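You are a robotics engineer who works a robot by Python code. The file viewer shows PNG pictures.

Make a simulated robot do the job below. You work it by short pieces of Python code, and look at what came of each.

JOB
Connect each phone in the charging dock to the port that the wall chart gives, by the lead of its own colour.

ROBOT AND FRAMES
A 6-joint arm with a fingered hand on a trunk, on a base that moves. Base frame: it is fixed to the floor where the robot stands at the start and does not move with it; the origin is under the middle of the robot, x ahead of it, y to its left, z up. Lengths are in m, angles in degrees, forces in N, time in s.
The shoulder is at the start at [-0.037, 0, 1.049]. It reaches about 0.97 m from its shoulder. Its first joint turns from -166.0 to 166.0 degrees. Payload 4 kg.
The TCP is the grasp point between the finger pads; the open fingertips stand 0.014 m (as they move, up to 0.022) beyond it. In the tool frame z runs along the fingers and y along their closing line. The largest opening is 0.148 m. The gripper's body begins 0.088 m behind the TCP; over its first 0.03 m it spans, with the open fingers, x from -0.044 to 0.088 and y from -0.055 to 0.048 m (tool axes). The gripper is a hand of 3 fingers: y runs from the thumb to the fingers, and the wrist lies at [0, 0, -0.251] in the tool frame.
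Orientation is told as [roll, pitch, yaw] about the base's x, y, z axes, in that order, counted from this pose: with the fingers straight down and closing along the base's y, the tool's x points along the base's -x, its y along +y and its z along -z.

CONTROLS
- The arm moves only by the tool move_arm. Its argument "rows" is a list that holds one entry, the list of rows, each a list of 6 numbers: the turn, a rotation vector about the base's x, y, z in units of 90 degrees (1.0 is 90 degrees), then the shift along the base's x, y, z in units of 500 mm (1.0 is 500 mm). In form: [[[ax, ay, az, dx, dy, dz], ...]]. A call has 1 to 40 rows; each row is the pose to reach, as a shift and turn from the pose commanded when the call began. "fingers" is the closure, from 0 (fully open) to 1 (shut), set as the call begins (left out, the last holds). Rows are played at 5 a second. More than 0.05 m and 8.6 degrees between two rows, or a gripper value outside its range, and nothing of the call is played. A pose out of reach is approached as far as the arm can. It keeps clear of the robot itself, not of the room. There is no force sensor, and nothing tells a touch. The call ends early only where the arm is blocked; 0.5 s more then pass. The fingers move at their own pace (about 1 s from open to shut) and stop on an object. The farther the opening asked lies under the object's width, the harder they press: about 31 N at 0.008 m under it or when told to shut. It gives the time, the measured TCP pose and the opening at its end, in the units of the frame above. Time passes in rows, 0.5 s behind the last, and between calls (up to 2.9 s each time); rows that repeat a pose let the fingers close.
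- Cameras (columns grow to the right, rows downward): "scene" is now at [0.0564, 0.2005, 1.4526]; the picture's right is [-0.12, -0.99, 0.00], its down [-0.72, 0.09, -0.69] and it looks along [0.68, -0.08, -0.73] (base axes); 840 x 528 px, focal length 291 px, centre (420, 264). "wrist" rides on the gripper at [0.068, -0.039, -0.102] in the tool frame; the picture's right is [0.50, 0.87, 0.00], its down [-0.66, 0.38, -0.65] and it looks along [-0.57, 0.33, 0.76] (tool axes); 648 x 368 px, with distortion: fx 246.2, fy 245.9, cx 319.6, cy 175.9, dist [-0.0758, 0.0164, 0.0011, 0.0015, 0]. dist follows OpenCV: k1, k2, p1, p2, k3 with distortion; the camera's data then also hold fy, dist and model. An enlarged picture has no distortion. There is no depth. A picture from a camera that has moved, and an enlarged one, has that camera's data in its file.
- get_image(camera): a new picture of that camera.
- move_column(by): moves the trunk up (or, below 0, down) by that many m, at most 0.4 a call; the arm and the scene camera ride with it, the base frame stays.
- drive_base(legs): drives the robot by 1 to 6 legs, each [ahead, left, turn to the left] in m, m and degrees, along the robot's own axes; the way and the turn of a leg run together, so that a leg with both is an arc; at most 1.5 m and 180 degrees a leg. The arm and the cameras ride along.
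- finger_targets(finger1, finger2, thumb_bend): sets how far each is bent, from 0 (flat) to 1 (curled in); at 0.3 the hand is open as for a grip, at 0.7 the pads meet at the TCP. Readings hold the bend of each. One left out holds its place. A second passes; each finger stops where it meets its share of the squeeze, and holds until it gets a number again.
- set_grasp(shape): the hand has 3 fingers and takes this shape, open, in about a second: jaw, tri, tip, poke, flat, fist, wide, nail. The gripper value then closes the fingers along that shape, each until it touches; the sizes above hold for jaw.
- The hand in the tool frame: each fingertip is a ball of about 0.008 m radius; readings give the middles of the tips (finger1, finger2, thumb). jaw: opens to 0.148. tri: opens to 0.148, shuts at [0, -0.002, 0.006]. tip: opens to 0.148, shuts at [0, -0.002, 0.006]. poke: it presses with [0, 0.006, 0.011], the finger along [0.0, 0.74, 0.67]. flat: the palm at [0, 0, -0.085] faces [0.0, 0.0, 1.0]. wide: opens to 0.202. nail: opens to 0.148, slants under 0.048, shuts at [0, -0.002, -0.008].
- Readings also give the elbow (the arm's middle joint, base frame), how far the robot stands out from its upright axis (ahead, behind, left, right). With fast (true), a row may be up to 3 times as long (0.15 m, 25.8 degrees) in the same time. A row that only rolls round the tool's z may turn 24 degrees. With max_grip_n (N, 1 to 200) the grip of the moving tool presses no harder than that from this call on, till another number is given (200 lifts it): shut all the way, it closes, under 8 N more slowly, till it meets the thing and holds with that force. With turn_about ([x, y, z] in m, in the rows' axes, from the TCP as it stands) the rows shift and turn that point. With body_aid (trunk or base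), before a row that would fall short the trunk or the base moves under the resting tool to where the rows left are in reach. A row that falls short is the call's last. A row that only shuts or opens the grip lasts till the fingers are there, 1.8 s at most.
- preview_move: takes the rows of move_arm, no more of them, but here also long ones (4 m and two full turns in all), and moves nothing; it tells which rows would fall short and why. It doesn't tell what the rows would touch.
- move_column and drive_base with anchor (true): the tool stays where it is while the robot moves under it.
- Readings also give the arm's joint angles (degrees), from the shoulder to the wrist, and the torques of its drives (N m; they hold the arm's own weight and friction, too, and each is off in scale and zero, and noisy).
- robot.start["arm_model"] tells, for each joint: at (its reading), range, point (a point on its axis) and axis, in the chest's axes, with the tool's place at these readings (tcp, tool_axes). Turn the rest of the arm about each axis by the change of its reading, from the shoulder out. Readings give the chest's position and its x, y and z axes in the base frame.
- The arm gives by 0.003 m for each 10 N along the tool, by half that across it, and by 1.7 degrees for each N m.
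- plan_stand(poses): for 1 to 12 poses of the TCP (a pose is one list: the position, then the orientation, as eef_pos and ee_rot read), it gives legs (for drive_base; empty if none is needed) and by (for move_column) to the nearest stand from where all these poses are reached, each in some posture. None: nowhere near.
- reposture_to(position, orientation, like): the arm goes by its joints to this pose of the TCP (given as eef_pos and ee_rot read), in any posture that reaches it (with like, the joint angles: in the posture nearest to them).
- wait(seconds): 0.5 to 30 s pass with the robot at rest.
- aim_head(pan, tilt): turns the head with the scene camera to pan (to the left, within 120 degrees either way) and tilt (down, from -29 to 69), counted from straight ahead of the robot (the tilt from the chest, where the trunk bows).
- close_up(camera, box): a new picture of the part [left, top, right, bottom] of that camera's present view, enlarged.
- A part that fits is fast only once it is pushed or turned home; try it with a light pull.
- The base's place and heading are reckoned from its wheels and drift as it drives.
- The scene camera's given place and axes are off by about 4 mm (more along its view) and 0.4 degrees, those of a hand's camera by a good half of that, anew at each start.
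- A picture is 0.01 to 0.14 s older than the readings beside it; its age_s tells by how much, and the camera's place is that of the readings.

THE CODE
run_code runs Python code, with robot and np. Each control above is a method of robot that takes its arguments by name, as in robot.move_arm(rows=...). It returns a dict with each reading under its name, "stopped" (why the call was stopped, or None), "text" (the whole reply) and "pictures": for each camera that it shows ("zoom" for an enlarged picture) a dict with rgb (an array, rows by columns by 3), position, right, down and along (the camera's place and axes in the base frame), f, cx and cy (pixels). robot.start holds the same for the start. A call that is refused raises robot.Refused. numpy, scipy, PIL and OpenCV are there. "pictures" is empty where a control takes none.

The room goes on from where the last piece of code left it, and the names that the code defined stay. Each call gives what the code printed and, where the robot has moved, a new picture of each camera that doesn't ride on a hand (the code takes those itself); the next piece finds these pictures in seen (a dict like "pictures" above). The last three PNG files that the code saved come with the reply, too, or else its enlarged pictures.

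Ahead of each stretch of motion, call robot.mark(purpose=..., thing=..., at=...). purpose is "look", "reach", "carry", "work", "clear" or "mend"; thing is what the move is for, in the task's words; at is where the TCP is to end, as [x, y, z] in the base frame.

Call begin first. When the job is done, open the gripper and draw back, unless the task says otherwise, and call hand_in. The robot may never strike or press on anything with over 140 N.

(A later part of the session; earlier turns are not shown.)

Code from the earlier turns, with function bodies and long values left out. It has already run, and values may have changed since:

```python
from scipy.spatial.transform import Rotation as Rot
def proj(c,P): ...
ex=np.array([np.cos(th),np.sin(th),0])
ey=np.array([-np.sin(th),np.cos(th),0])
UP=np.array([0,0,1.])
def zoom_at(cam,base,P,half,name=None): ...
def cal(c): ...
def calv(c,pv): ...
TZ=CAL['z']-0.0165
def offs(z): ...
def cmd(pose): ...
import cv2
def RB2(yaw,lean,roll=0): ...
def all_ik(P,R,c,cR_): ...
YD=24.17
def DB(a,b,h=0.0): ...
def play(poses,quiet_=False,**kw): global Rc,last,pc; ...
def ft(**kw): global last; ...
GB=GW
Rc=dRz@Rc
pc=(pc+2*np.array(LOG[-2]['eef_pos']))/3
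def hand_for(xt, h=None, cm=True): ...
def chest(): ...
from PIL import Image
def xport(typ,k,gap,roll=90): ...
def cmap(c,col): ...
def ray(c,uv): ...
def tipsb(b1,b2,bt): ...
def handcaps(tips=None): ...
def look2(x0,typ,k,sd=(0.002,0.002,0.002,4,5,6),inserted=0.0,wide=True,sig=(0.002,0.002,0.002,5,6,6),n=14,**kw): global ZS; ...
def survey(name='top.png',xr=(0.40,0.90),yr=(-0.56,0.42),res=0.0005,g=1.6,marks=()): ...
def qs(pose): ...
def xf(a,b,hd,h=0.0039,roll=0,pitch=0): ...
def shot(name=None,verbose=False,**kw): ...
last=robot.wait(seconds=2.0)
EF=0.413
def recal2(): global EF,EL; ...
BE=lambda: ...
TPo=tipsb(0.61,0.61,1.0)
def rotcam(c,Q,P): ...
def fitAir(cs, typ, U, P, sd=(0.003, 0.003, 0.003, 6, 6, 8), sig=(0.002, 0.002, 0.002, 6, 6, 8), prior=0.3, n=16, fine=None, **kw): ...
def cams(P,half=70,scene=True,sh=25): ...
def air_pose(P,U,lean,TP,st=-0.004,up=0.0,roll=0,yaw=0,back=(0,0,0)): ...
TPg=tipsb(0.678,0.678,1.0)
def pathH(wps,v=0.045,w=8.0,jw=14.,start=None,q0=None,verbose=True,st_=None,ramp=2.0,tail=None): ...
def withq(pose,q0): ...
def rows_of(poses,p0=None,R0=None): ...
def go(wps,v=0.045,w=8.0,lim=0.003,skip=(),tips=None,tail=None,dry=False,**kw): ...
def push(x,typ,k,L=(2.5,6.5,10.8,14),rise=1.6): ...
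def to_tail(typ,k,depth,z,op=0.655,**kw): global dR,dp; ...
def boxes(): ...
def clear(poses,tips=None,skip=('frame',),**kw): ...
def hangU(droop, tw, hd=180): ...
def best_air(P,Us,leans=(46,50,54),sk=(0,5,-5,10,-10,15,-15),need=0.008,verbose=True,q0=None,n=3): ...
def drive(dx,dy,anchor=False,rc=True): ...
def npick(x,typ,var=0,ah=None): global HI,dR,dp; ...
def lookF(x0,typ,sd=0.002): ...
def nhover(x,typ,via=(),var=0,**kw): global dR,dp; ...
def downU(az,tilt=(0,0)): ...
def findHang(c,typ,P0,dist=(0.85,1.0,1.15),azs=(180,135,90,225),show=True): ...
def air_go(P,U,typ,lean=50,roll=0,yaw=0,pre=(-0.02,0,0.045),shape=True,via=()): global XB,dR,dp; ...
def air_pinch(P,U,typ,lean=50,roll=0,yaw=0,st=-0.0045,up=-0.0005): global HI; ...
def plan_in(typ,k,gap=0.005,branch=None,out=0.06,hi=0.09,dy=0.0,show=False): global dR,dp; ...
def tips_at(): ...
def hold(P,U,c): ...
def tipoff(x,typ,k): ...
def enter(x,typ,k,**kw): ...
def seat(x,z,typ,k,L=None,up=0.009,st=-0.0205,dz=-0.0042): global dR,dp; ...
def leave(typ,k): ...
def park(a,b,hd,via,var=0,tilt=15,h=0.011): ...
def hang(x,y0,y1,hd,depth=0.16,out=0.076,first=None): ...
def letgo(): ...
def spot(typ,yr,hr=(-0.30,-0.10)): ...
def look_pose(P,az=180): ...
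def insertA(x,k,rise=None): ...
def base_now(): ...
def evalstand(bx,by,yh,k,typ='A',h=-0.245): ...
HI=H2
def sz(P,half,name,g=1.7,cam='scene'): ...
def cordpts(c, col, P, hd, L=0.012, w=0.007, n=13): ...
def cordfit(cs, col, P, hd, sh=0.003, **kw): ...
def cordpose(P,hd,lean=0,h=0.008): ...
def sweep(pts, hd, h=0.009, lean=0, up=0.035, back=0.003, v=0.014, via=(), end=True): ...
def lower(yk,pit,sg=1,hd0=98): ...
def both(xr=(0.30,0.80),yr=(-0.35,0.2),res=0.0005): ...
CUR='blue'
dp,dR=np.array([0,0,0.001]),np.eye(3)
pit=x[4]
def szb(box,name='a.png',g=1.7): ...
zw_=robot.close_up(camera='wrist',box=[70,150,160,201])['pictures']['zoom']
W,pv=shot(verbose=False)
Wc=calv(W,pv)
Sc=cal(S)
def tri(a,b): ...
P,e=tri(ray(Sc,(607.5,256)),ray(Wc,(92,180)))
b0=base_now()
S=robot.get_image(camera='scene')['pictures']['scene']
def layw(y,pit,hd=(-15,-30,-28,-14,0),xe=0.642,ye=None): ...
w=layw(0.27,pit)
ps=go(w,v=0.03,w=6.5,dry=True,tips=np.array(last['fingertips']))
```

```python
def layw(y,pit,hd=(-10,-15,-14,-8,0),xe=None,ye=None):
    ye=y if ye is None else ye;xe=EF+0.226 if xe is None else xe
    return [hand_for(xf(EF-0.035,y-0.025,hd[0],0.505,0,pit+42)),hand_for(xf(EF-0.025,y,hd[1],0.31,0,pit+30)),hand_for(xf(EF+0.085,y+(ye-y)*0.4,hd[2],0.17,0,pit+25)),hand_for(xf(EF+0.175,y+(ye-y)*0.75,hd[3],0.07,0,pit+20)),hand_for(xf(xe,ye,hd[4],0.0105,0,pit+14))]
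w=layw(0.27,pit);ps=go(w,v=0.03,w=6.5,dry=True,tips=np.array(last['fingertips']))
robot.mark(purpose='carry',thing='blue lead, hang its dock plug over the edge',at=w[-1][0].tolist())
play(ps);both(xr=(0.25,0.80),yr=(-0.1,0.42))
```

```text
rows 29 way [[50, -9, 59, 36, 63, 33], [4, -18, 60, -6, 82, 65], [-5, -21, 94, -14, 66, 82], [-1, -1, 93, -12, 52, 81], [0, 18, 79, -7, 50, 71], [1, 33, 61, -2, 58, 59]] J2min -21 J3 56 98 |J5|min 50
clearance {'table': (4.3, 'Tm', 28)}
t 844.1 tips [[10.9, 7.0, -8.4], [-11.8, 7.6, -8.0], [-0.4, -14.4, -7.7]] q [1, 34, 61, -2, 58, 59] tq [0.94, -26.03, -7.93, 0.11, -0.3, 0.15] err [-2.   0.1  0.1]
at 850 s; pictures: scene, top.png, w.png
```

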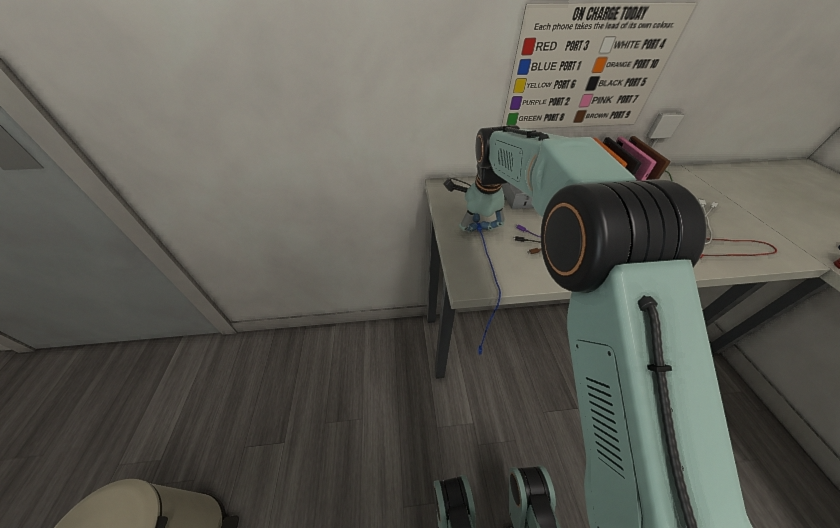

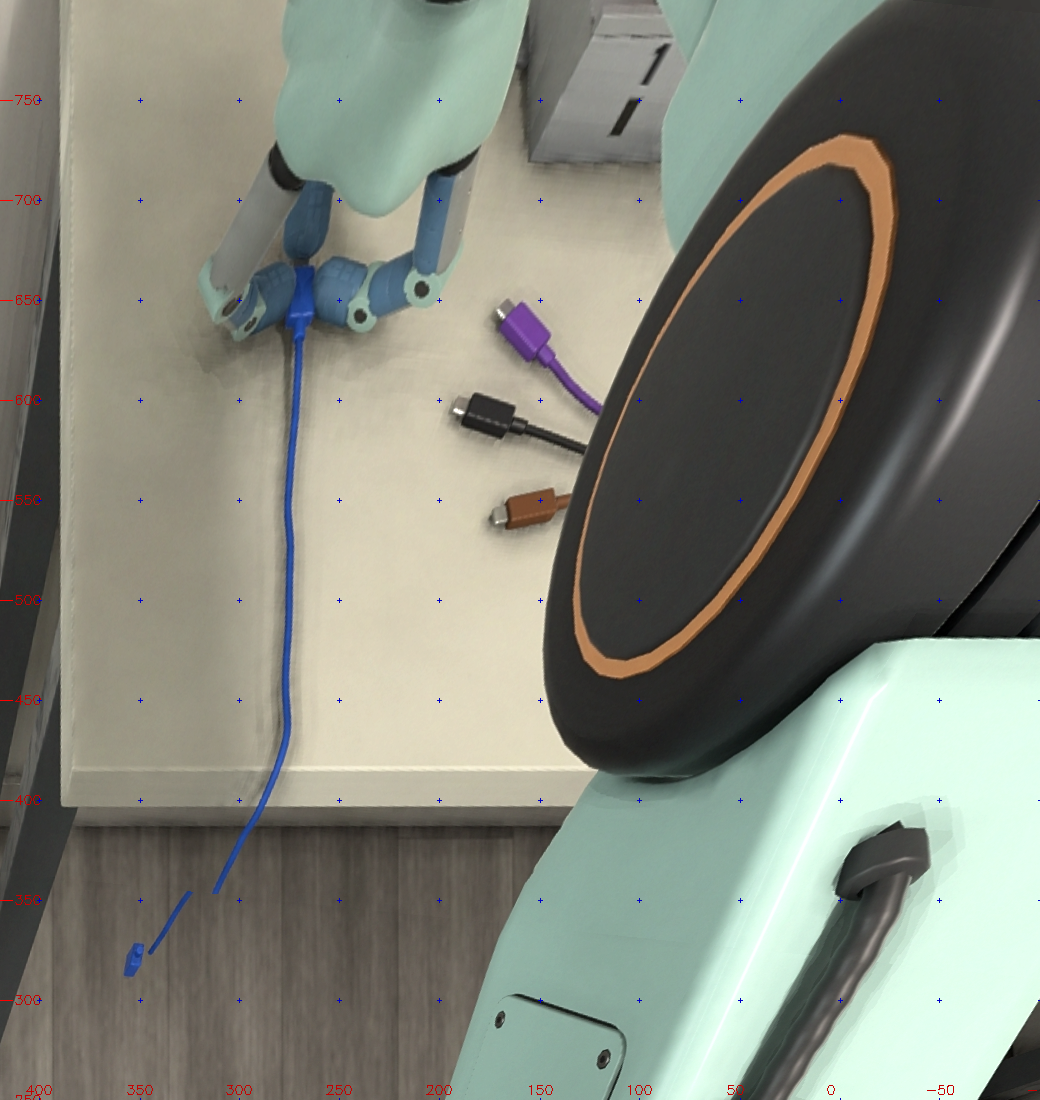

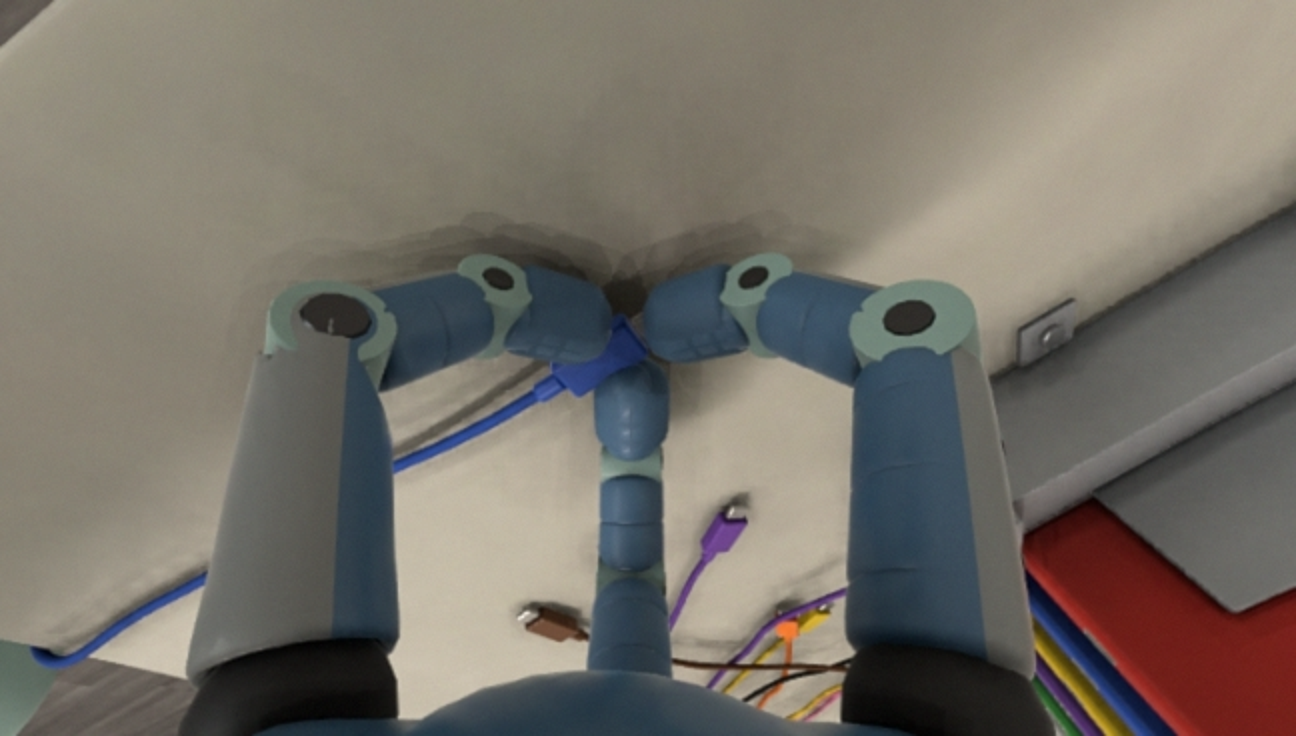

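```python
def drop():
    tg=(pc.copy(),Rc.copy());robot.mark(purpose='clear',thing='%s lead, let go of its phone plug'%CUR,at=(tg[0]+UP*0.06-ex*0.03).tolist())
    play([tg,tg,tg,(tg[0]+UP*0.01-ex*0.002,tg[1]),(tg[0]+UP*0.035-ex*0.012,tg[1]),(tg[0]+UP*0.06-ex*0.03,tg[1])],fingers=1-0.036/0.148)
drop()
```

```text
t 852.5 tips [[22.1, 12.8, -8.7], [-23.3, 12.9, -7.5], [1.0, -25.9, -7.8]] q [2, 26, 65, -2, 62, 59] tq [0.71, -24.27, -8.19, 0.02, -0.22, 0.16] err [-0.3  0.1  1.8]
at 853 s; pictures: scene
```

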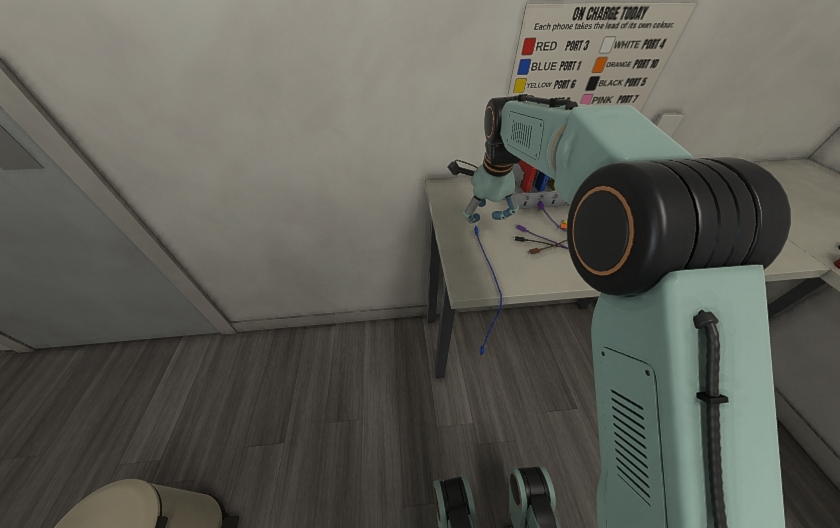

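```python
both(xr=(0.25,0.80),yr=(-0.1,0.42))
def spotS(typ,yr,hr=(-0.30,-0.10),e0=None):
    S=robot.get_image(camera='scene')['pictures']['scene'];Sc=cal(S);Pm=DB(EF,np.mean(yr),np.mean(hr));z0=cal(zoom_at('scene',Sc,Pm,70))
    m=(cmap(z0,CUR)>0.2).astype(np.uint8);dt=cv2.distanceTransform(m,cv2.DIST_L2,3)
    G=np.array([DB(a,b,h) for a in np.arange(EF-0.04,EF+0.031,0.01) for b in np.arange(yr[0],yr[1],0.01) for h in np.arange(hr[0],hr[1],0.01)]);uv=proj(z0,G);ok=np.zeros_like(m)
    for u in uv[np.isfinite(uv).all(1)&(abs(uv).max(1)<4000)]: cv2.circle(ok,(int(u[0]),int(u[1])),20,1,-1)
    v,u=np.unravel_index((dt*ok).argmax(),dt.shape);o,d=ray(z0,(u+0.5,v+0.5));P0=o+d*(((EF+0.006 if e0 is None else e0)-o@ex)/(d@ex));print('blob',u,v,(dt*ok).max(),np.round(BE()@(P0-[0,0,TZ])*1e3))
    z1=cal(zoom_at('scene',Sc,P0,18));return findHang(z1,typ,P0,dist=(1.0,))+(z1,)
Pd,Ud,zS=spotS('A',(0.2,0.35),hr=(-0.28,-0.2))
```

```text
blob 412 265 13.2436 [ 425.  275. -253.]
72 101 129 [ 417.2  278.9 -240.3] nose [ 0.   -0.01 -1.  ] up [-0.99  0.1  -0.  ]
72 101 129 [ 417.5  278.7 -241. ] nose [-0.   -0.01 -1.  ] up [-0.99  0.1   0.  ]
71 101 130 [ 417.4  278.8 -240.8] nose [-0.   -0.01 -1.  ] up [-0.99  0.1  -0.  ]
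-9 56 134 [ 416.8  279.4 -238.1] nose [-0.1  -0.22 -0.97] up [-0.89  0.46 -0.01]
at 854 s; pictures: top.png, w.png, f.png
```

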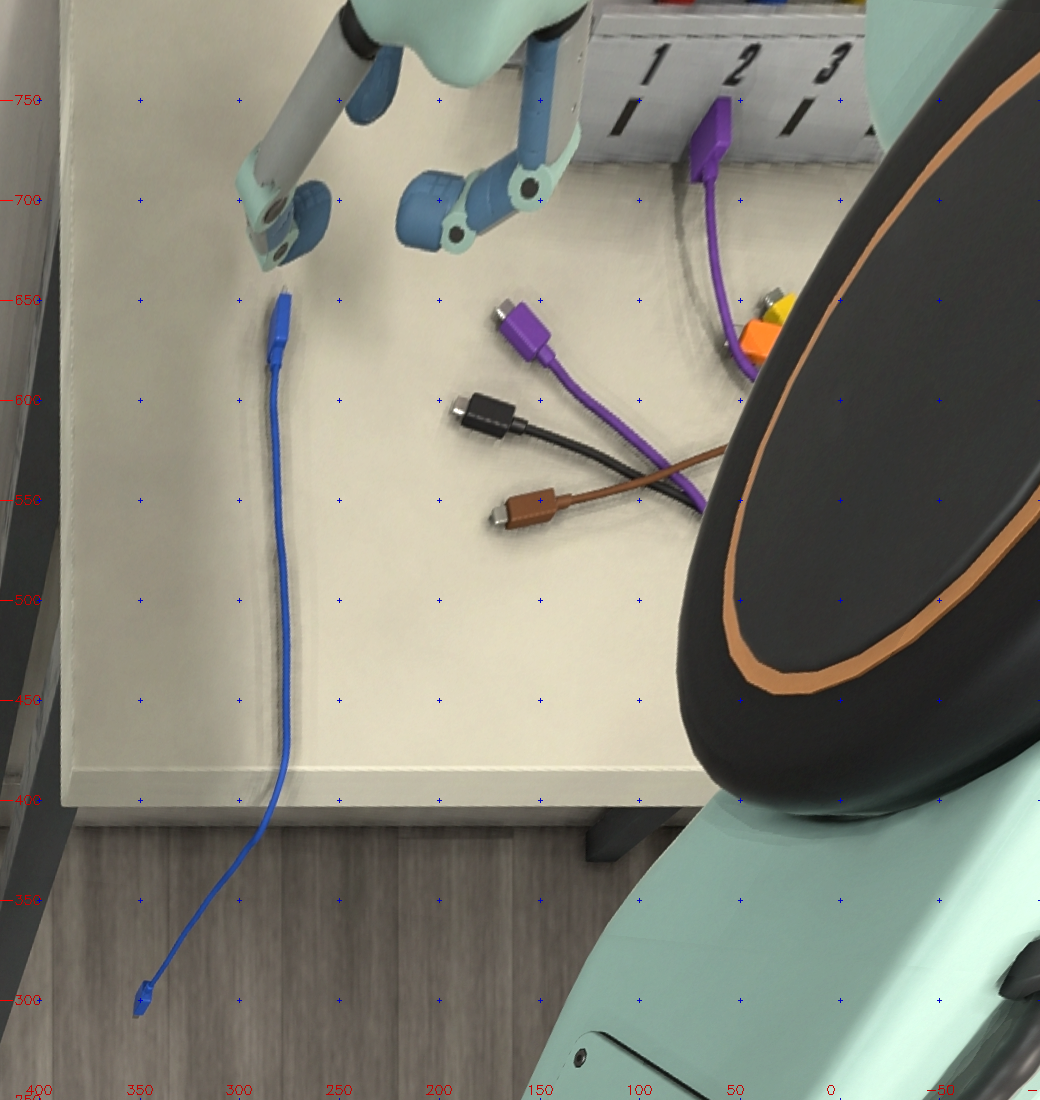

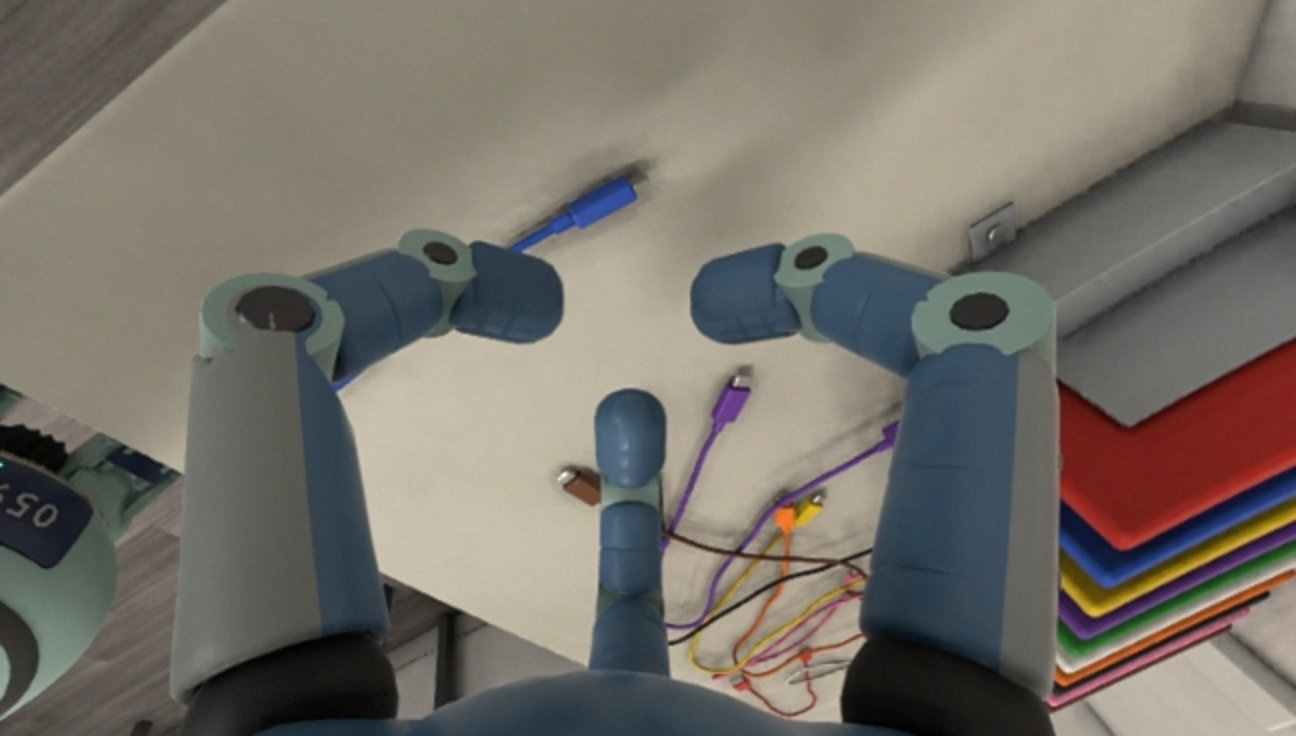

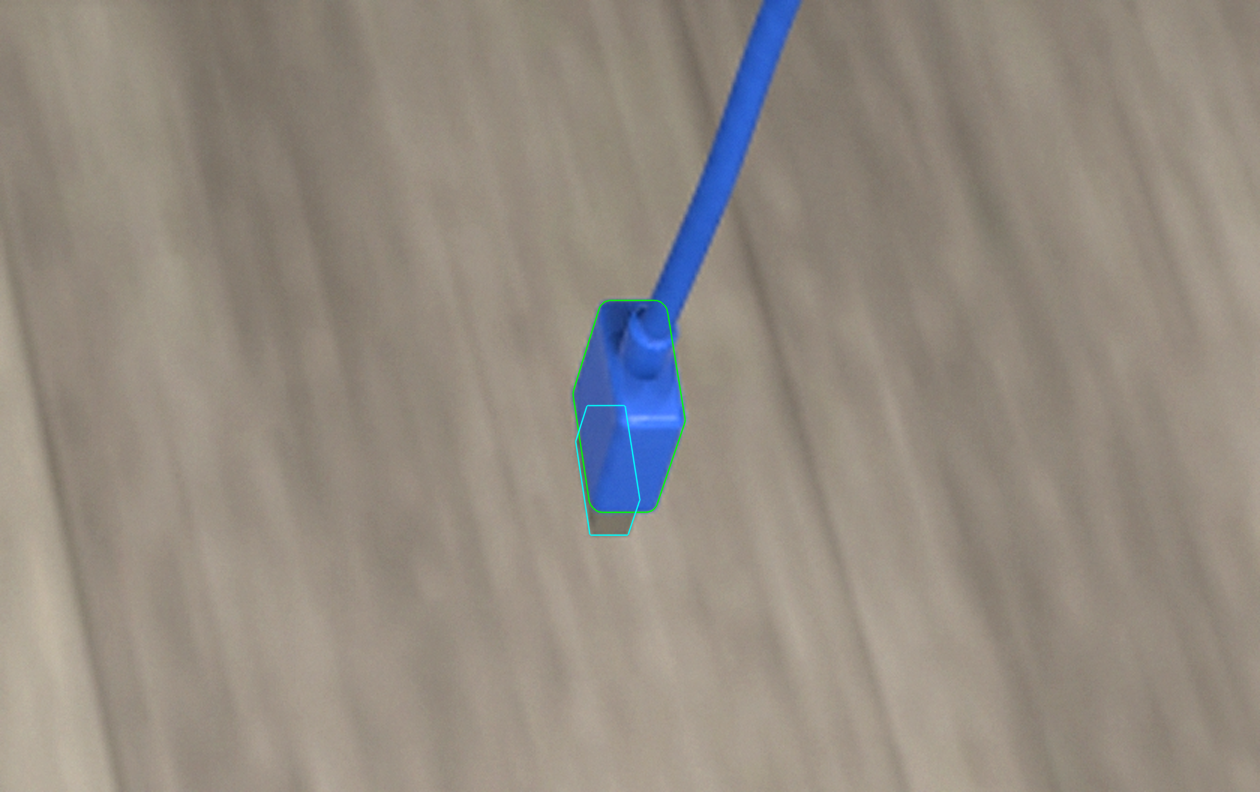

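```python
def down_via(P,U,side=-0.05):
    y=P@ey;return [(DB(EF-0.05,y+side,0.075),RB2(YD+170,0,0)),(DB(EF-0.088,y+side*0.8,-0.06),RB2(YD+180,-8,0)),air_pose(P,U,50,TPg,back=(-0.045,0,0.055))]
via=down_via(Pd,Ud);print([qs(v) for v in via])
ps=go(via+[air_pose(Pd,Ud,50,TPg)],tips=TPo,dry=True)
def cordclear(ps,P,tips=None):
    # least distance from the hand to a hanging cord that bulges 28 mm beyond the edge
    C=handcaps(TPo if tips is None else tips);t=np.linspace(0,1,7)[:,None];pts=np.vstack([a+(b-a)*t for _,a,b,r in C]);rad=np.repeat([c[3] for c in C],7);y=P@ey;hb=P[2]-TZ
    K=np.array([DB(a,y,h) for a,h in zip(np.interp(np.linspace(0,1,30),[0,0.1,0.2,0.5,1],[EF+0.02,EF-0.02,EF-0.028,EF-0.015,P@ex]),np.interp(np.linspace(0,1,30),[0,0.1,0.2,1],[0.01,0.0,-0.025,hb+0.03]))])
    return [round(float((np.linalg.norm((p+pts@R.T)[:,None]-K[None],axis=2)-rad[:,None]).min()*1e3)) for p,R in ps]
print(cordclear(ps,Pd))
```

```text
[[[11, -4, 109, 3, 61, -1]], [[10, -1, 133, 8, 27, -16]], []]
Traceback (most recent call last):
  File "code525", line 4, in <module>
    ps=go(via+[air_pose(Pd,Ud,50,TPg)],tips=TPo,dry=True)
  File "code424", line 15, in go
    if len(x_)==2: q=best_q(x_,q);L.append((x_[0],x_[1],q))
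                     ~~~~~~^^^^^^
  File "code295", line 12, in best_q
    if not o: raise ValueError('no ik')
              ^^^^^^^^^^^^^^^^^^^^^^^^^
ValueError: no ik
at 854 s; pictures: none, as the robot has not moved
```

```python
def cordclear(ps,P,tips=None):
    # least distance from the hand to a hanging cord that bulges 28 mm beyond the edge
    C=handcaps(TPo if tips is None else tips);t=np.linspace(0,1,7)[:,None];pts=np.vstack([a+(b-a)*t for _,a,b,r in C]);rad=np.repeat([c[3] for c in C],7);y=P@ey;hb=P[2]-TZ
    K=np.array([DB(a,y,h) for a,h in zip(np.interp(np.linspace(0,1,30),[0,0.1,0.2,0.5,1],[EF+0.02,EF-0.02,EF-0.028,EF-0.015,P@ex]),np.interp(np.linspace(0,1,30),[0,0.1,0.2,1],[0.01,0.0,-0.025,hb+0.03]))])
    return [round(float((np.linalg.norm((p+pts@R.T)[:,None]-K[None],axis=2)-rad[:,None]).min()*1e3)) for p,R in ps]
def down_via(P,U,side=-0.05):
    y=P@ey;return [(DB(EF-0.05,y+side,0.075),RB2(YD+170,0,0)),(DB(EF-0.088,y+side*0.8,-0.06),RB2(YD+180,-8,0)),air_pose(P,U,68,TPg,back=(-0.04,0,0.052))]
via=down_via(Pd,Ud);print([qs(v) for v in via],qs(air_pose(Pd,Ud,50,TPg)),qs(air_pose(Pd,Ud,50,TPg,back=(-0.018,0,0.022))))
ps=go(via+[air_pose(Pd,Ud,50,TPg,back=(-0.018,0,0.022)),air_pose(Pd,Ud,50,TPg)],tips=TPo,dry=True);print(cordclear(ps,Pd))
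```

```text
[[[11, -4, 109, 3, 61, -1]], [[10, -1, 133, 8, 27, -16]], [[-1, 21, 141, 11, -18, -4]]] [[-1, 37, 139, 7, -49, 1]] [[-2, 34, 144, 7, -51, 1]]
rows 19 way [[2, 25, 65, -2, 62, 59], [11, -4, 109, 3, 61, -1], [10, -1, 133, 8, 27, -16], [-1, 21, 141, 11, -18, -4], [-2, 34, 144, 7, -51, 1], [-1, 37, 139, 7, -49, 1]] J2min -6 J3 65 145 |J5|min 1
clearance all > 12 mm
[165, 143, 116, 96, 75, 60, 66, 66, 43, 32, 30, 30, 28, 29, 33, 34, 26, 9, 1]
at 854 s; pictures: scene
```

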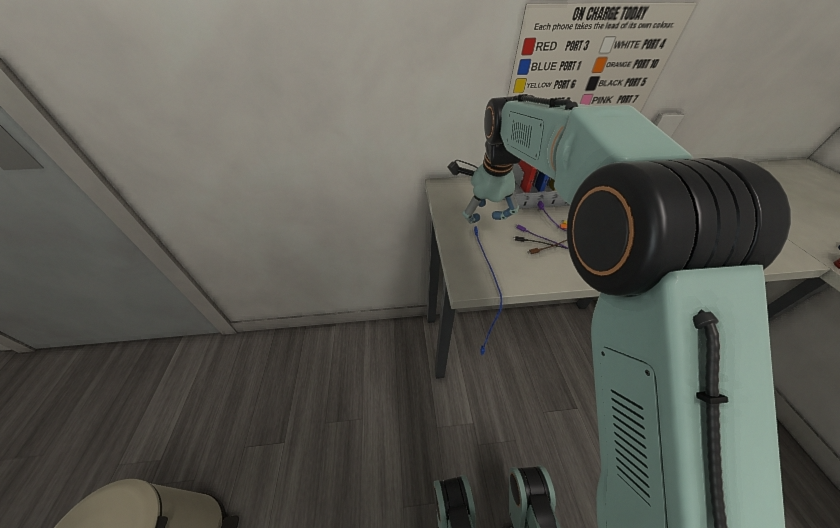

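```python
def air_go2(P,U,typ,via=(),short=0.005,pre=(-0.016,0,0.022),lean=50,roll=0,yaw=0):
    global dp,dR
    dp,dR=np.array([0,0,0.0007]),np.eye(3);TPg=tipsb(*([0.678,0.678,1] if typ=='A' else [0.681,0.681,1]))
    tg=cmd(air_pose(P,U,lean,TPg,roll=roll,yaw=yaw,back=(0,0,short)));w0=cmd(air_pose(P,U,lean,TPg,roll=roll,yaw=yaw,back=pre))
    ps=go(list(via)+[w0,tg],tips=TPo,tail=3,dry=True)
    robot.mark(purpose='reach',thing='%s lead, hanging plug'%CUR,at=tg[0].tolist())
    ft(finger1=0.62,finger2=0.62,thumb_bend=1.0)
    play(ps,max_grip_n=13);cs=cams(P,scene=False);P,U=fitAir(cs,typ,U,P,sd=(0.004,0.004,0.004,6,6,8));dp,dR=offs(cs[0]);return P,U
Pd,Ud=air_go2(Pd,Ud,'A',via)
```

```text
rows 19 way [[2, 25, 65, -2, 62, 59], [11, -4, 109, 3, 61, -1], [10, -1, 133, 8, 27, -16], [-1, 21, 141, 11, -18, -4], [-2, 34, 144, 7, -51, 1], [-1, 37, 140, 7, -50, 1]] J2min -6 J3 65 145 |J5|min 0
clearance all > 12 mm
t 855.0 bend [0.68, 0.67, 0.61] tips [[18.0, 9.5, -4.6], [-18.0, 10.0, -5.4], [-0.1, -12.8, -10.4]] 
t 859.2 tips [[20.2, 10.6, 5.8], [-20.0, 11.4, 6.0], [0.7, 28.4, -38.3]] q [-1, 37, 140, 7, -50, 1] tq [0.97, -18.68, -0.11, 0.16, -0.43, 0.13] err [-0.  -0.2  0.2]
no ports in view
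fitJ A [ 416.6   280.4  -241.84] [-25.3   0.5  89.5] inl ['194/206'] sd [0.23 0.24 0.35] [0.2 0.3 0.4]
  plug frame: L [ -6.7   2.3 -17.8] R [-6.4  2.4 22.4] heights L,R [-239.8 -239.3] hand [-0.1 50.1  0.3]
air [ 418.6  277.7 -239.1] nose [-0.01 -0.01 -1.  ] up [-1.    0.09  0.01] tips [[-6.4, -22.4, 2.4], [-6.7, 17.8, 2.3], [-51.5, -3.0, 17.7]] hand [-0.1 49.6  0.8]
at 859 s; pictures: scene, w.png, f.png
```

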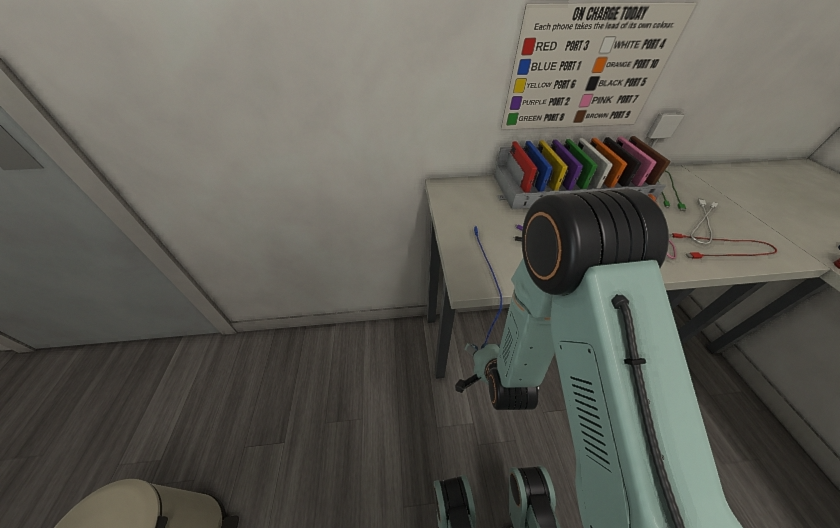

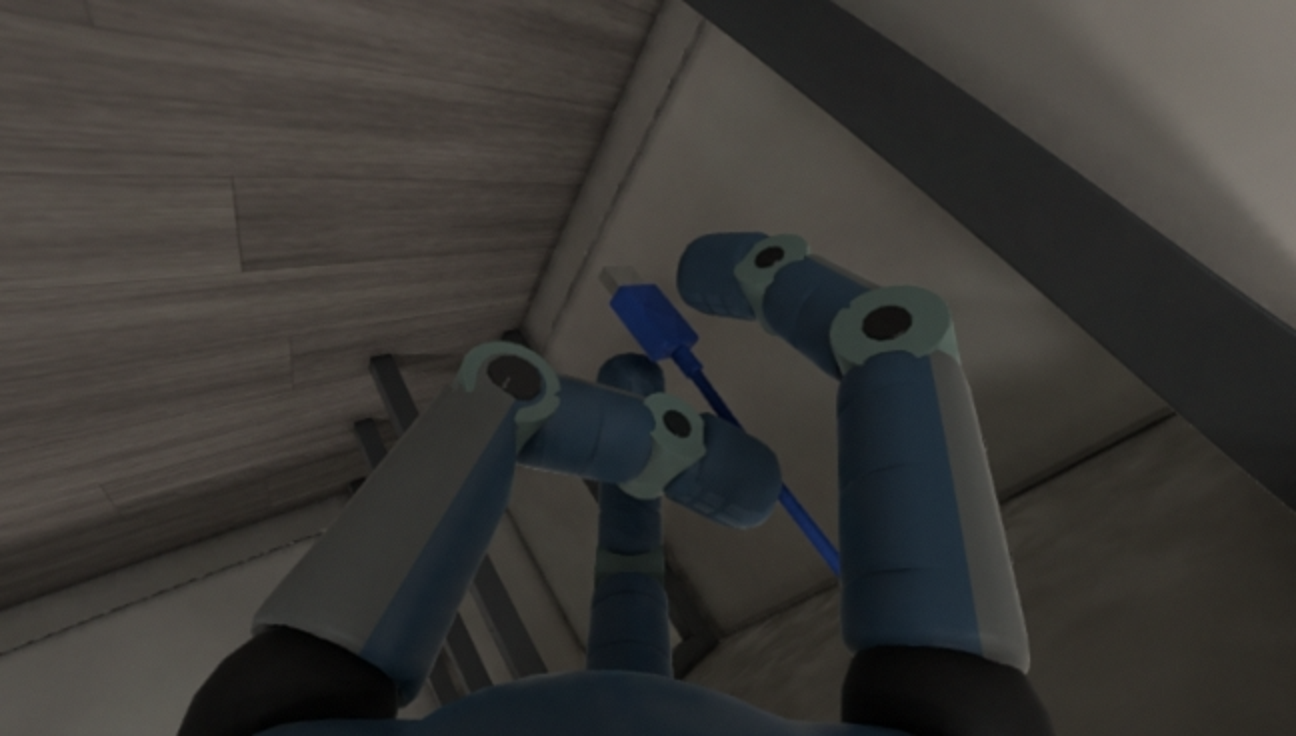

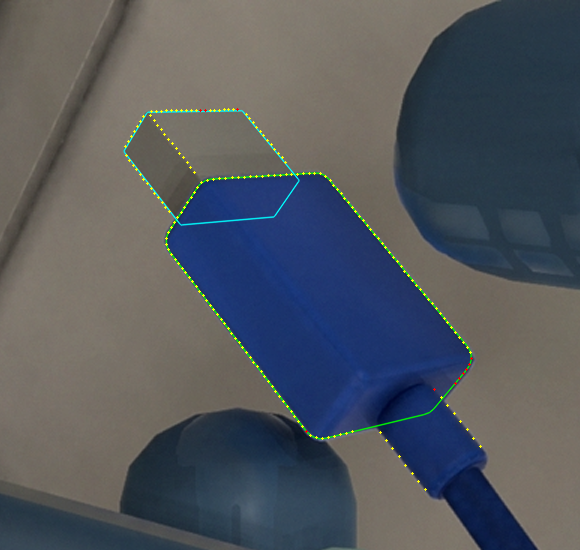

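```python
Pd,Ud=air_pinch(Pd,Ud,'A',lean=51,st=-0.0045,up=0.001);print(tips_at())
assert abs(tips_at()[2])<3.2
ps=plan_in('A',1,dy=-0.09,show=True)
```

```text
t 859.9 tips [[20.2, 10.6, 5.8], [-20.0, 11.4, 6.0], [0.7, 28.4, -38.3]] q [0, 36, 139, 6, -47, 1] tq [1.03, -18.62, -0.34, 0.09, -0.41, 0.11] err [-1.7 -0.2  2.2]
t 860.9 bend [0.67, 0.67, 1.0] tips [[10.8, 5.3, 7.6], [-10.8, 6.0, 6.2], [0.7, 28.4, -38.3]] 
no ports in view
fitJ A [ 420.87  278.17 -239.69] [-25.   -0.1  89.1] inl ['110/122'] sd [0.34 0.32 0.46] [0.3 0.4 0.5]
  plug frame: L [-6.3  2.9 -8.2] R [-4.9  2.2 13.4] heights L,R [-236.9 -237.2] hand [-0.  50.6 -0.1]
air [ 419.1  276.2 -240.9] nose [-0.01 -0.01 -1.  ] up [-1.    0.08  0.01] tips [[-4.9, -13.4, 2.2], [-6.3, 8.2, 2.9], [-55.0, -3.3, 13.6]] hand [-0.3 50.7  0.9]
ray fix -3.5; tips at [-4.1 -0.8 -0. ]
[-4.0752 -0.8    -0.0228]
branch [20, 27, 86, -103, -18, -84] vert False rows 28 clear 3.8 J3max 156 ok False
branch [20, 27, 86, -103, -18, -84] vert True rows 35 clear 3.8 J3max 140 ok False
branch [20, 27, 86, 77, 18, 96] vert False rows 28 clear 3.8 J3max 145 ok False
branch [20, 27, 86, 77, 18, 96] vert True rows 34 clear 3.8 J3max 140 ok False
at 861 s; pictures: scene, w.png, f.png
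```

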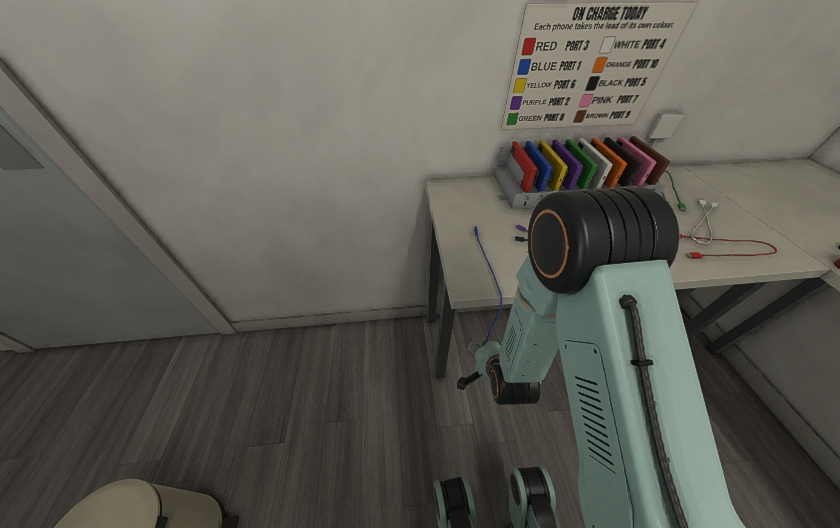

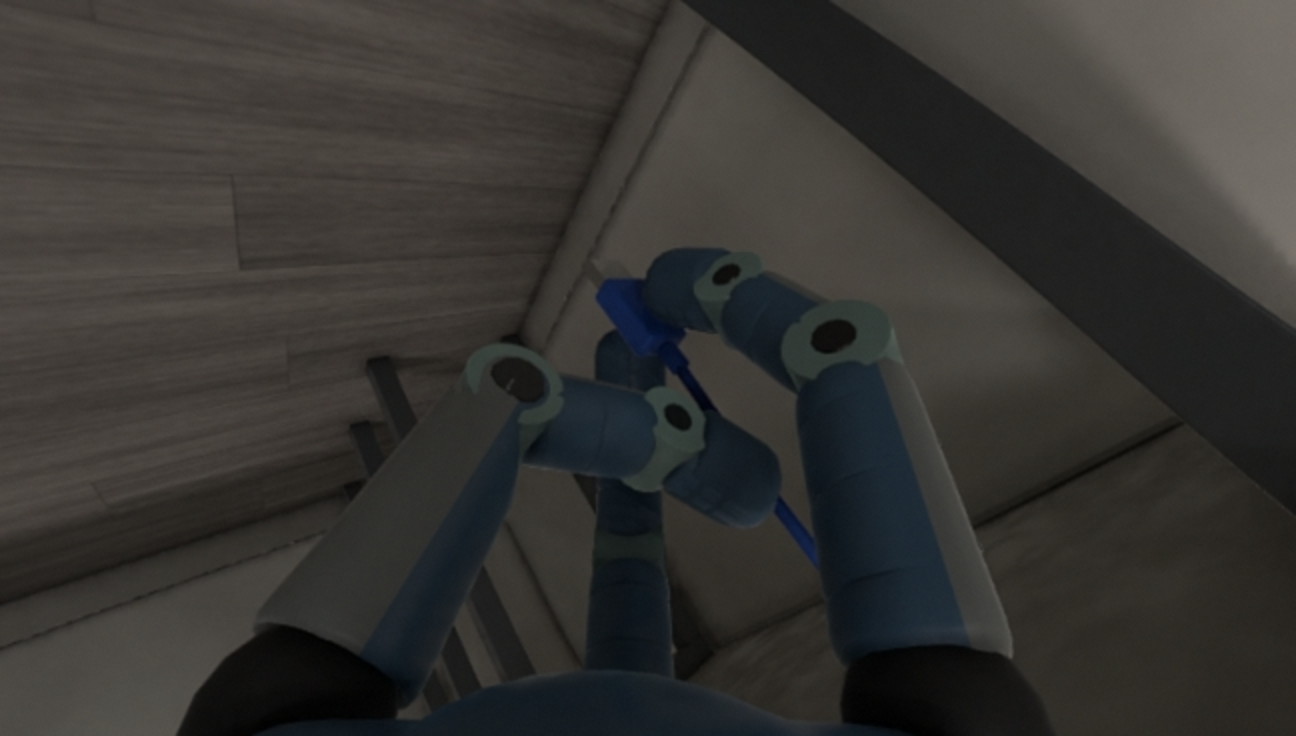

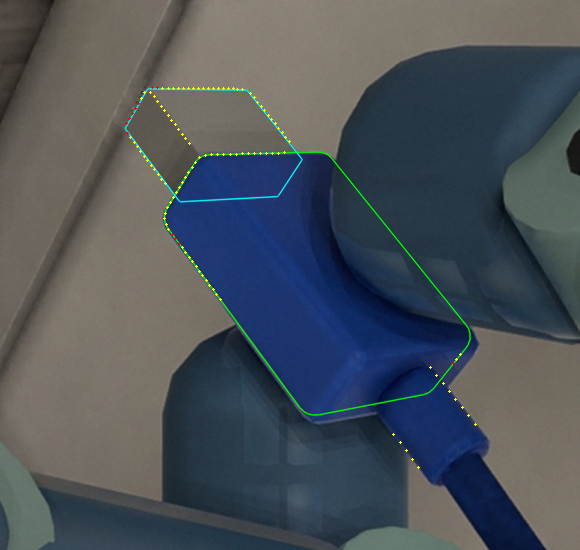

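```python
def plan_in(typ,k,gap=0.005,branch=None,out=0.06,hi=0.09,dy=0.0,show=False,lim=0.003):
    global dp,dR
    dp,dR=np.array([0,0,0.003 if typ=='A' else 0.001]),np.eye(3);xa=xport(typ,k,0.05);xa[2]+=0.02;a,b=hand_for(xa),hand_for(xport(typ,k,gap));G=pc+Rc@GB;y0=G@ey;h0=G[2]-TZ;yk=b[0]@ey;best=None
    hi=max(hi,xa[2]-TZ+0.01)
    for q in all_ik(b[0],b[1],*chest()):
        if abs(q[3])>160 or abs(q[5])>168 or (branch and np.sign(q[4])!=branch): continue
        for vert in(False,True):
            w=[DB(EF-out+0.01,y0+dy*0.5,h0*0.6)] if h0<-0.1 else []
            if vert:
                zt=-UP+ex*0.12;rv=np.cross(Rc[:,2],zt/np.linalg.norm(zt));R1=Rot.from_rotvec(rv/np.linalg.norm(rv)*np.arcsin(min(1,np.linalg.norm(rv)))).as_matrix()@Rc
                w1=(DB(EF-out-0.005,y0+dy,0.0)-R1@GB,R1);o=all_ik(*w1,*chest())
                if not o: continue
                w.append((w1[0],w1[1],min(o,key=lambda u:abs(u[3]))))
            else: w.append(DB(EF-out,y0+dy,0.0))
            w+=[DB(0.47,0.6*(y0+dy)+0.4*yk,hi),withq(a,q),withq(b,q)]
            try: ps=pathH(w,tail=4,verbose=False)
            except Exception as e: continue
            r=clear(ps,verbose=False);c,cn=min([(v[0],k_) for k_,v in r.items()]+[(0.012,'')]);Q=pathH.q
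            ok=c>lim and Q[:,2].max()<145.5 and abs(Q[:,4]).max()<113 and len(ps)<=40 and 'every row' in robot.preview_move(rows=[rows_of(ps)])['text']
            print('branch',np.round(q).astype(int).tolist(),'vert',vert,'rows',len(ps),'clear %.1f %s'%(c*1e3,cn),'J3max %.0f'%Q[:,2].max(),'ok',ok)
            if ok and (best is None or len(ps)<len(best)): best=ps;plan_in.q=Q
    if show and best:
        for (p_,R_),q in list(zip(best,plan_in.q))[::2]: print(np.round(BE()@(p_-[0,0,TZ])*1e3),np.round(BE()@(R_@HI[1][:,0]),2),np.round(q))
    return best
ps=plan_in('A',1,dy=-0.10,branch=1);assert ps
robot.mark(purpose='carry',thing='blue lead, dock plug to port 1',at=ps[-1][0].tolist())
play(ps);x,z=look2(xport('A',1,0.005),'A',1)
```

```text
branch [20, 27, 86, 77, 18, 96] vert False rows 28 clear 3.8 A2r J3max 144 ok True
branch [20, 27, 86, 77, 18, 96] vert True rows 35 clear 3.8 A2r J3max 140 ok True
t 867.0 tips [[8.5, 5.1, 7.0], [-9.9, 4.7, 6.4], [0.2, 28.0, -41.0]] q [19, 27, 86, 78, 18, 96] tq [2.35, -23.63, -7.34, 0.47, -0.09, 0.07] err [-1.6  0.7  1.4]
   tieE n 29 (11 horiz) score 0.40 shift [-0.04  0.05]
fitJ A [698.03 120.04  19.3 ] [-1.1 -0.  90.6] inl ['119/122', '60/65'] sd [0.03 0.07 0.07] [0.2 0.3 0.4]
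  plug frame: L [-4.5  0.5 -8.6] R [-4.1 -0.3  9.8] heights L,R [19.8 18.9] hand [24.9 50.8  0.7]
  tip rel port: ahead -5.55 left 2.19 up 2.80 | yaw -1.1 pitch -0.0 roll 90.6
at 868 s; pictures: scene, w.png, f.png
```

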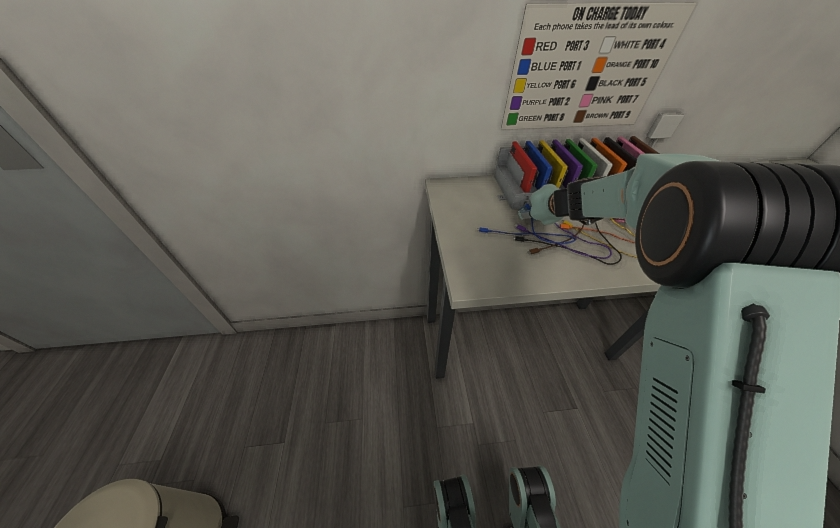

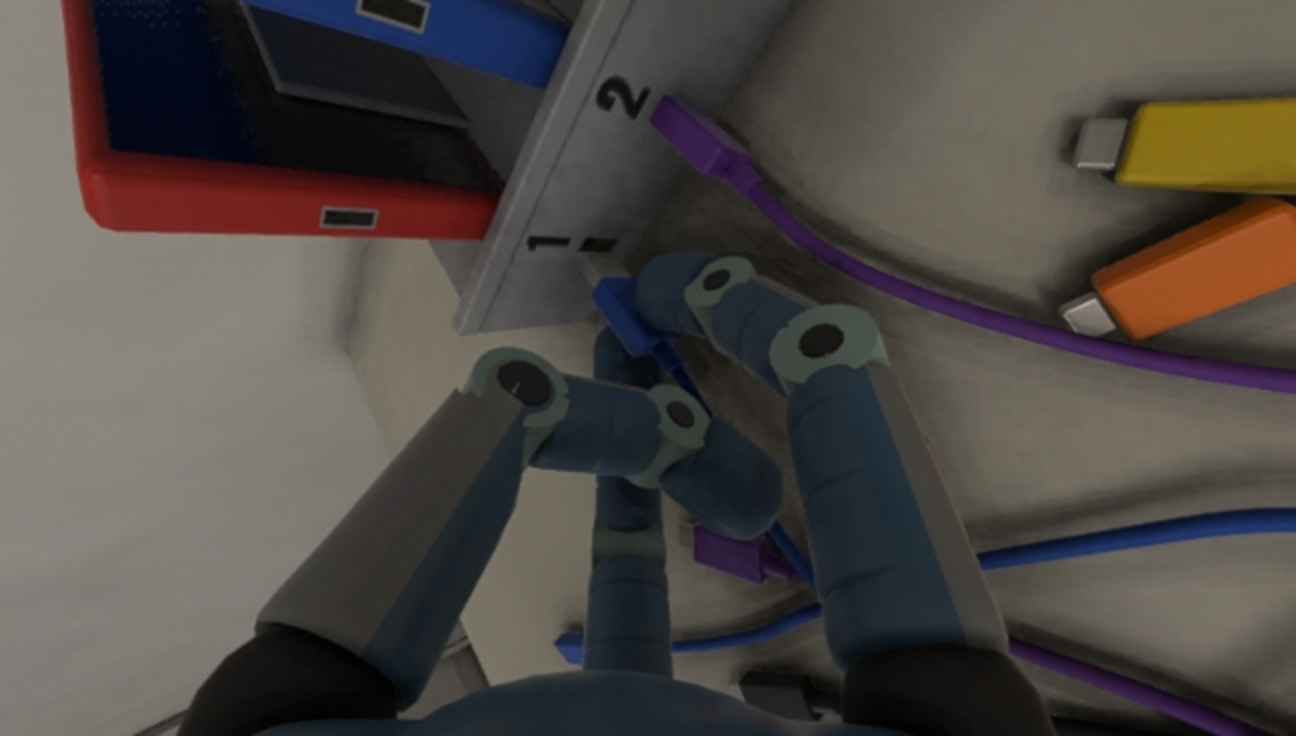

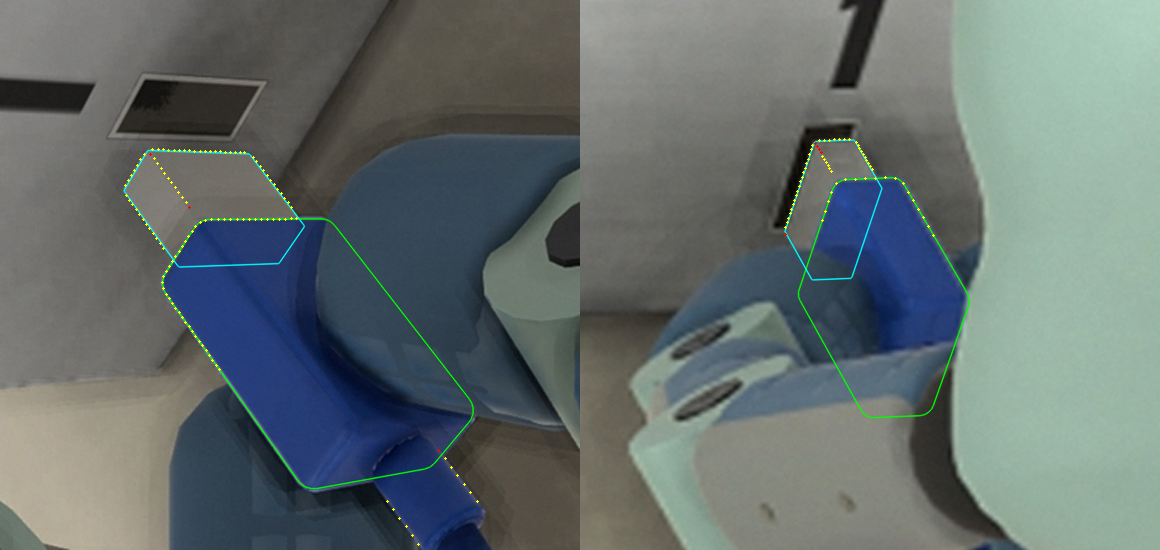

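```python
x,z=insertA(x,1)
```

```text
t 868.8 tips [[8.5, 5.1, 7.0], [-9.9, 4.7, 6.4], [0.2, 28.0, -41.0]] q [20, 28, 85, 76, 18, 96] tq [2.12, -23.13, -7.86, 0.47, -0.09, 0.05] err [-2.1  1.1  0.2]
   tieE n 20 (7 horiz) score 0.47 shift [-0.02  0.03]
fitJ A [702.26 117.38  17.14] [-0.1 -0.2 90.1] inl ['117/121', '51/66'] sd [0.03 0.07 0.08] [0.2 0.3 0.4]
  plug frame: L [-4.6  0.5 -8.5] R [-4.1 -0.2  9.9] heights L,R [17.7 16.9] hand [25.8 50.8  0.2]
  tip rel port: ahead -1.32 left -0.13 up 0.57 | yaw -0.1 pitch -0.2 roll 90.1
  tip rel port: ahead -1.32 left -0.13 up 0.57 | yaw -0.1 pitch -0.2 roll 90.1
t 870.1 tips [[10.4, 5.0, 5.8], [-11.7, 5.3, 5.4], [0.0, 26.7, -41.9]] q [19, 30, 81, 71, 19, 102] tq [3.07, -23.79, -8.19, 0.5, -0.27, 0.05] err [-1.1  0.4  0.7]
   tieE n 13 (6 horiz) score 0.27 shift [-0.19  0.12]
fitJ A [706.87 116.97  16.18] [ 1.7  0.3 88.8] inl ['72/83', '13/17'] sd [0.06 0.13 0.15] [0.4 0.5 0.7]
  plug frame: L [  3.9   2.4 -10.8] R [ 4.   1.8 11.3] heights L,R [18.4 18.3] hand [25.8 50.7  0.2]
  tip rel port: ahead 3.28 left 0.08 up -0.20 | yaw 1.7 pitch 0.3 roll 88.8
t 871.4 bend [0.65, 0.65, 1.0] tips [[14.8, 8.4, 6.2], [-14.9, 7.5, 5.6], [-0.3, 28.5, -38.9]] 
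clearance {'table': (8.2, 'F1d', 0), 'dock': (6.6, 'F1tip', 0), 'A2': (-1.1, 'F1m', 0), 'A2r': (-5.7, 'F1m', 0)}
t 872.5 tips [[14.8, 8.4, 6.2], [-14.9, 7.5, 5.6], [-0.3, 28.5, -38.9]] q [20, 26, 88, 84, 18, 88] tq [2.58, -22.41, -8.01, 0.34, 0.13, 0.12] err [-0.1  0.6  0.2]
no ports in view
   tieE n 18 (6 horiz) score 0.32 shift [-0.92  0.92]
fitJ A [707.88 116.83  15.72] [-0.1  4.  88.6] inl ['104/128', '24/57'] sd [0.05 0.07 0.07] [0.2 0.3 0.3]
  plug frame: L [-22.5   7.8 -13.9] R [-22.6   6.   15.7] heights L,R [21.6 20.5] hand [25.3 51.7  0.1]
  tip rel port: ahead 4.25 left -0.67 up 0.65 | yaw -0.1 pitch 4.0 roll 88.6
t 873.2 tips [[14.8, 8.4, 6.2], [-14.9, 7.5, 5.6], [-0.5, 28.6, -37.7]] q [20, 26, 89, 87, 18, 85] tq [2.22, -23.08, -7.43, 0.32, 0.06, 0.15] err [ 0.3 -0.1  1.3]
t 874.6 bend [0.69, 0.7, 1.0] tips [[8.6, 4.2, 6.3], [-7.5, 4.1, 6.4], [0.5, 26.5, -40.3]] 
L 17.9 c [-0.   0.6 -2. ]
t 876.3 tips [[9.1, 5.8, 6.4], [-6.3, 6.3, 5.8], [0.1, 26.5, -42.6]] q [19, 27, 86, 81, 17, 91] tq [-1.87, -20.8, -12.33, 1.12, 0.08, 0.11] err [-7.7 -4.6  2.4]
no ports in view
   tieE: too few edges
   tieE: too few edges
fitJ A [713.95 117.38  15.13] [-0.1  5.4 89.5] inl ['80/80', '11/31'] sd [0.05 0.08 0.08] [0.4 0.5 0.3]
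  plug frame: L [-17.7   7.5  -6. ] R [-16.9   7.3   9.4] heights L,R [20.9 20.9] hand [25.2 52.  -0.1]
  tip rel port: ahead 10.28 left -0.12 up 0.54 | yaw -0.1 pitch 5.4 roll 89.5
DEPTH [10.2805 -0.123   0.5399]
at 876 s; pictures: scene, w.png, f.png
```

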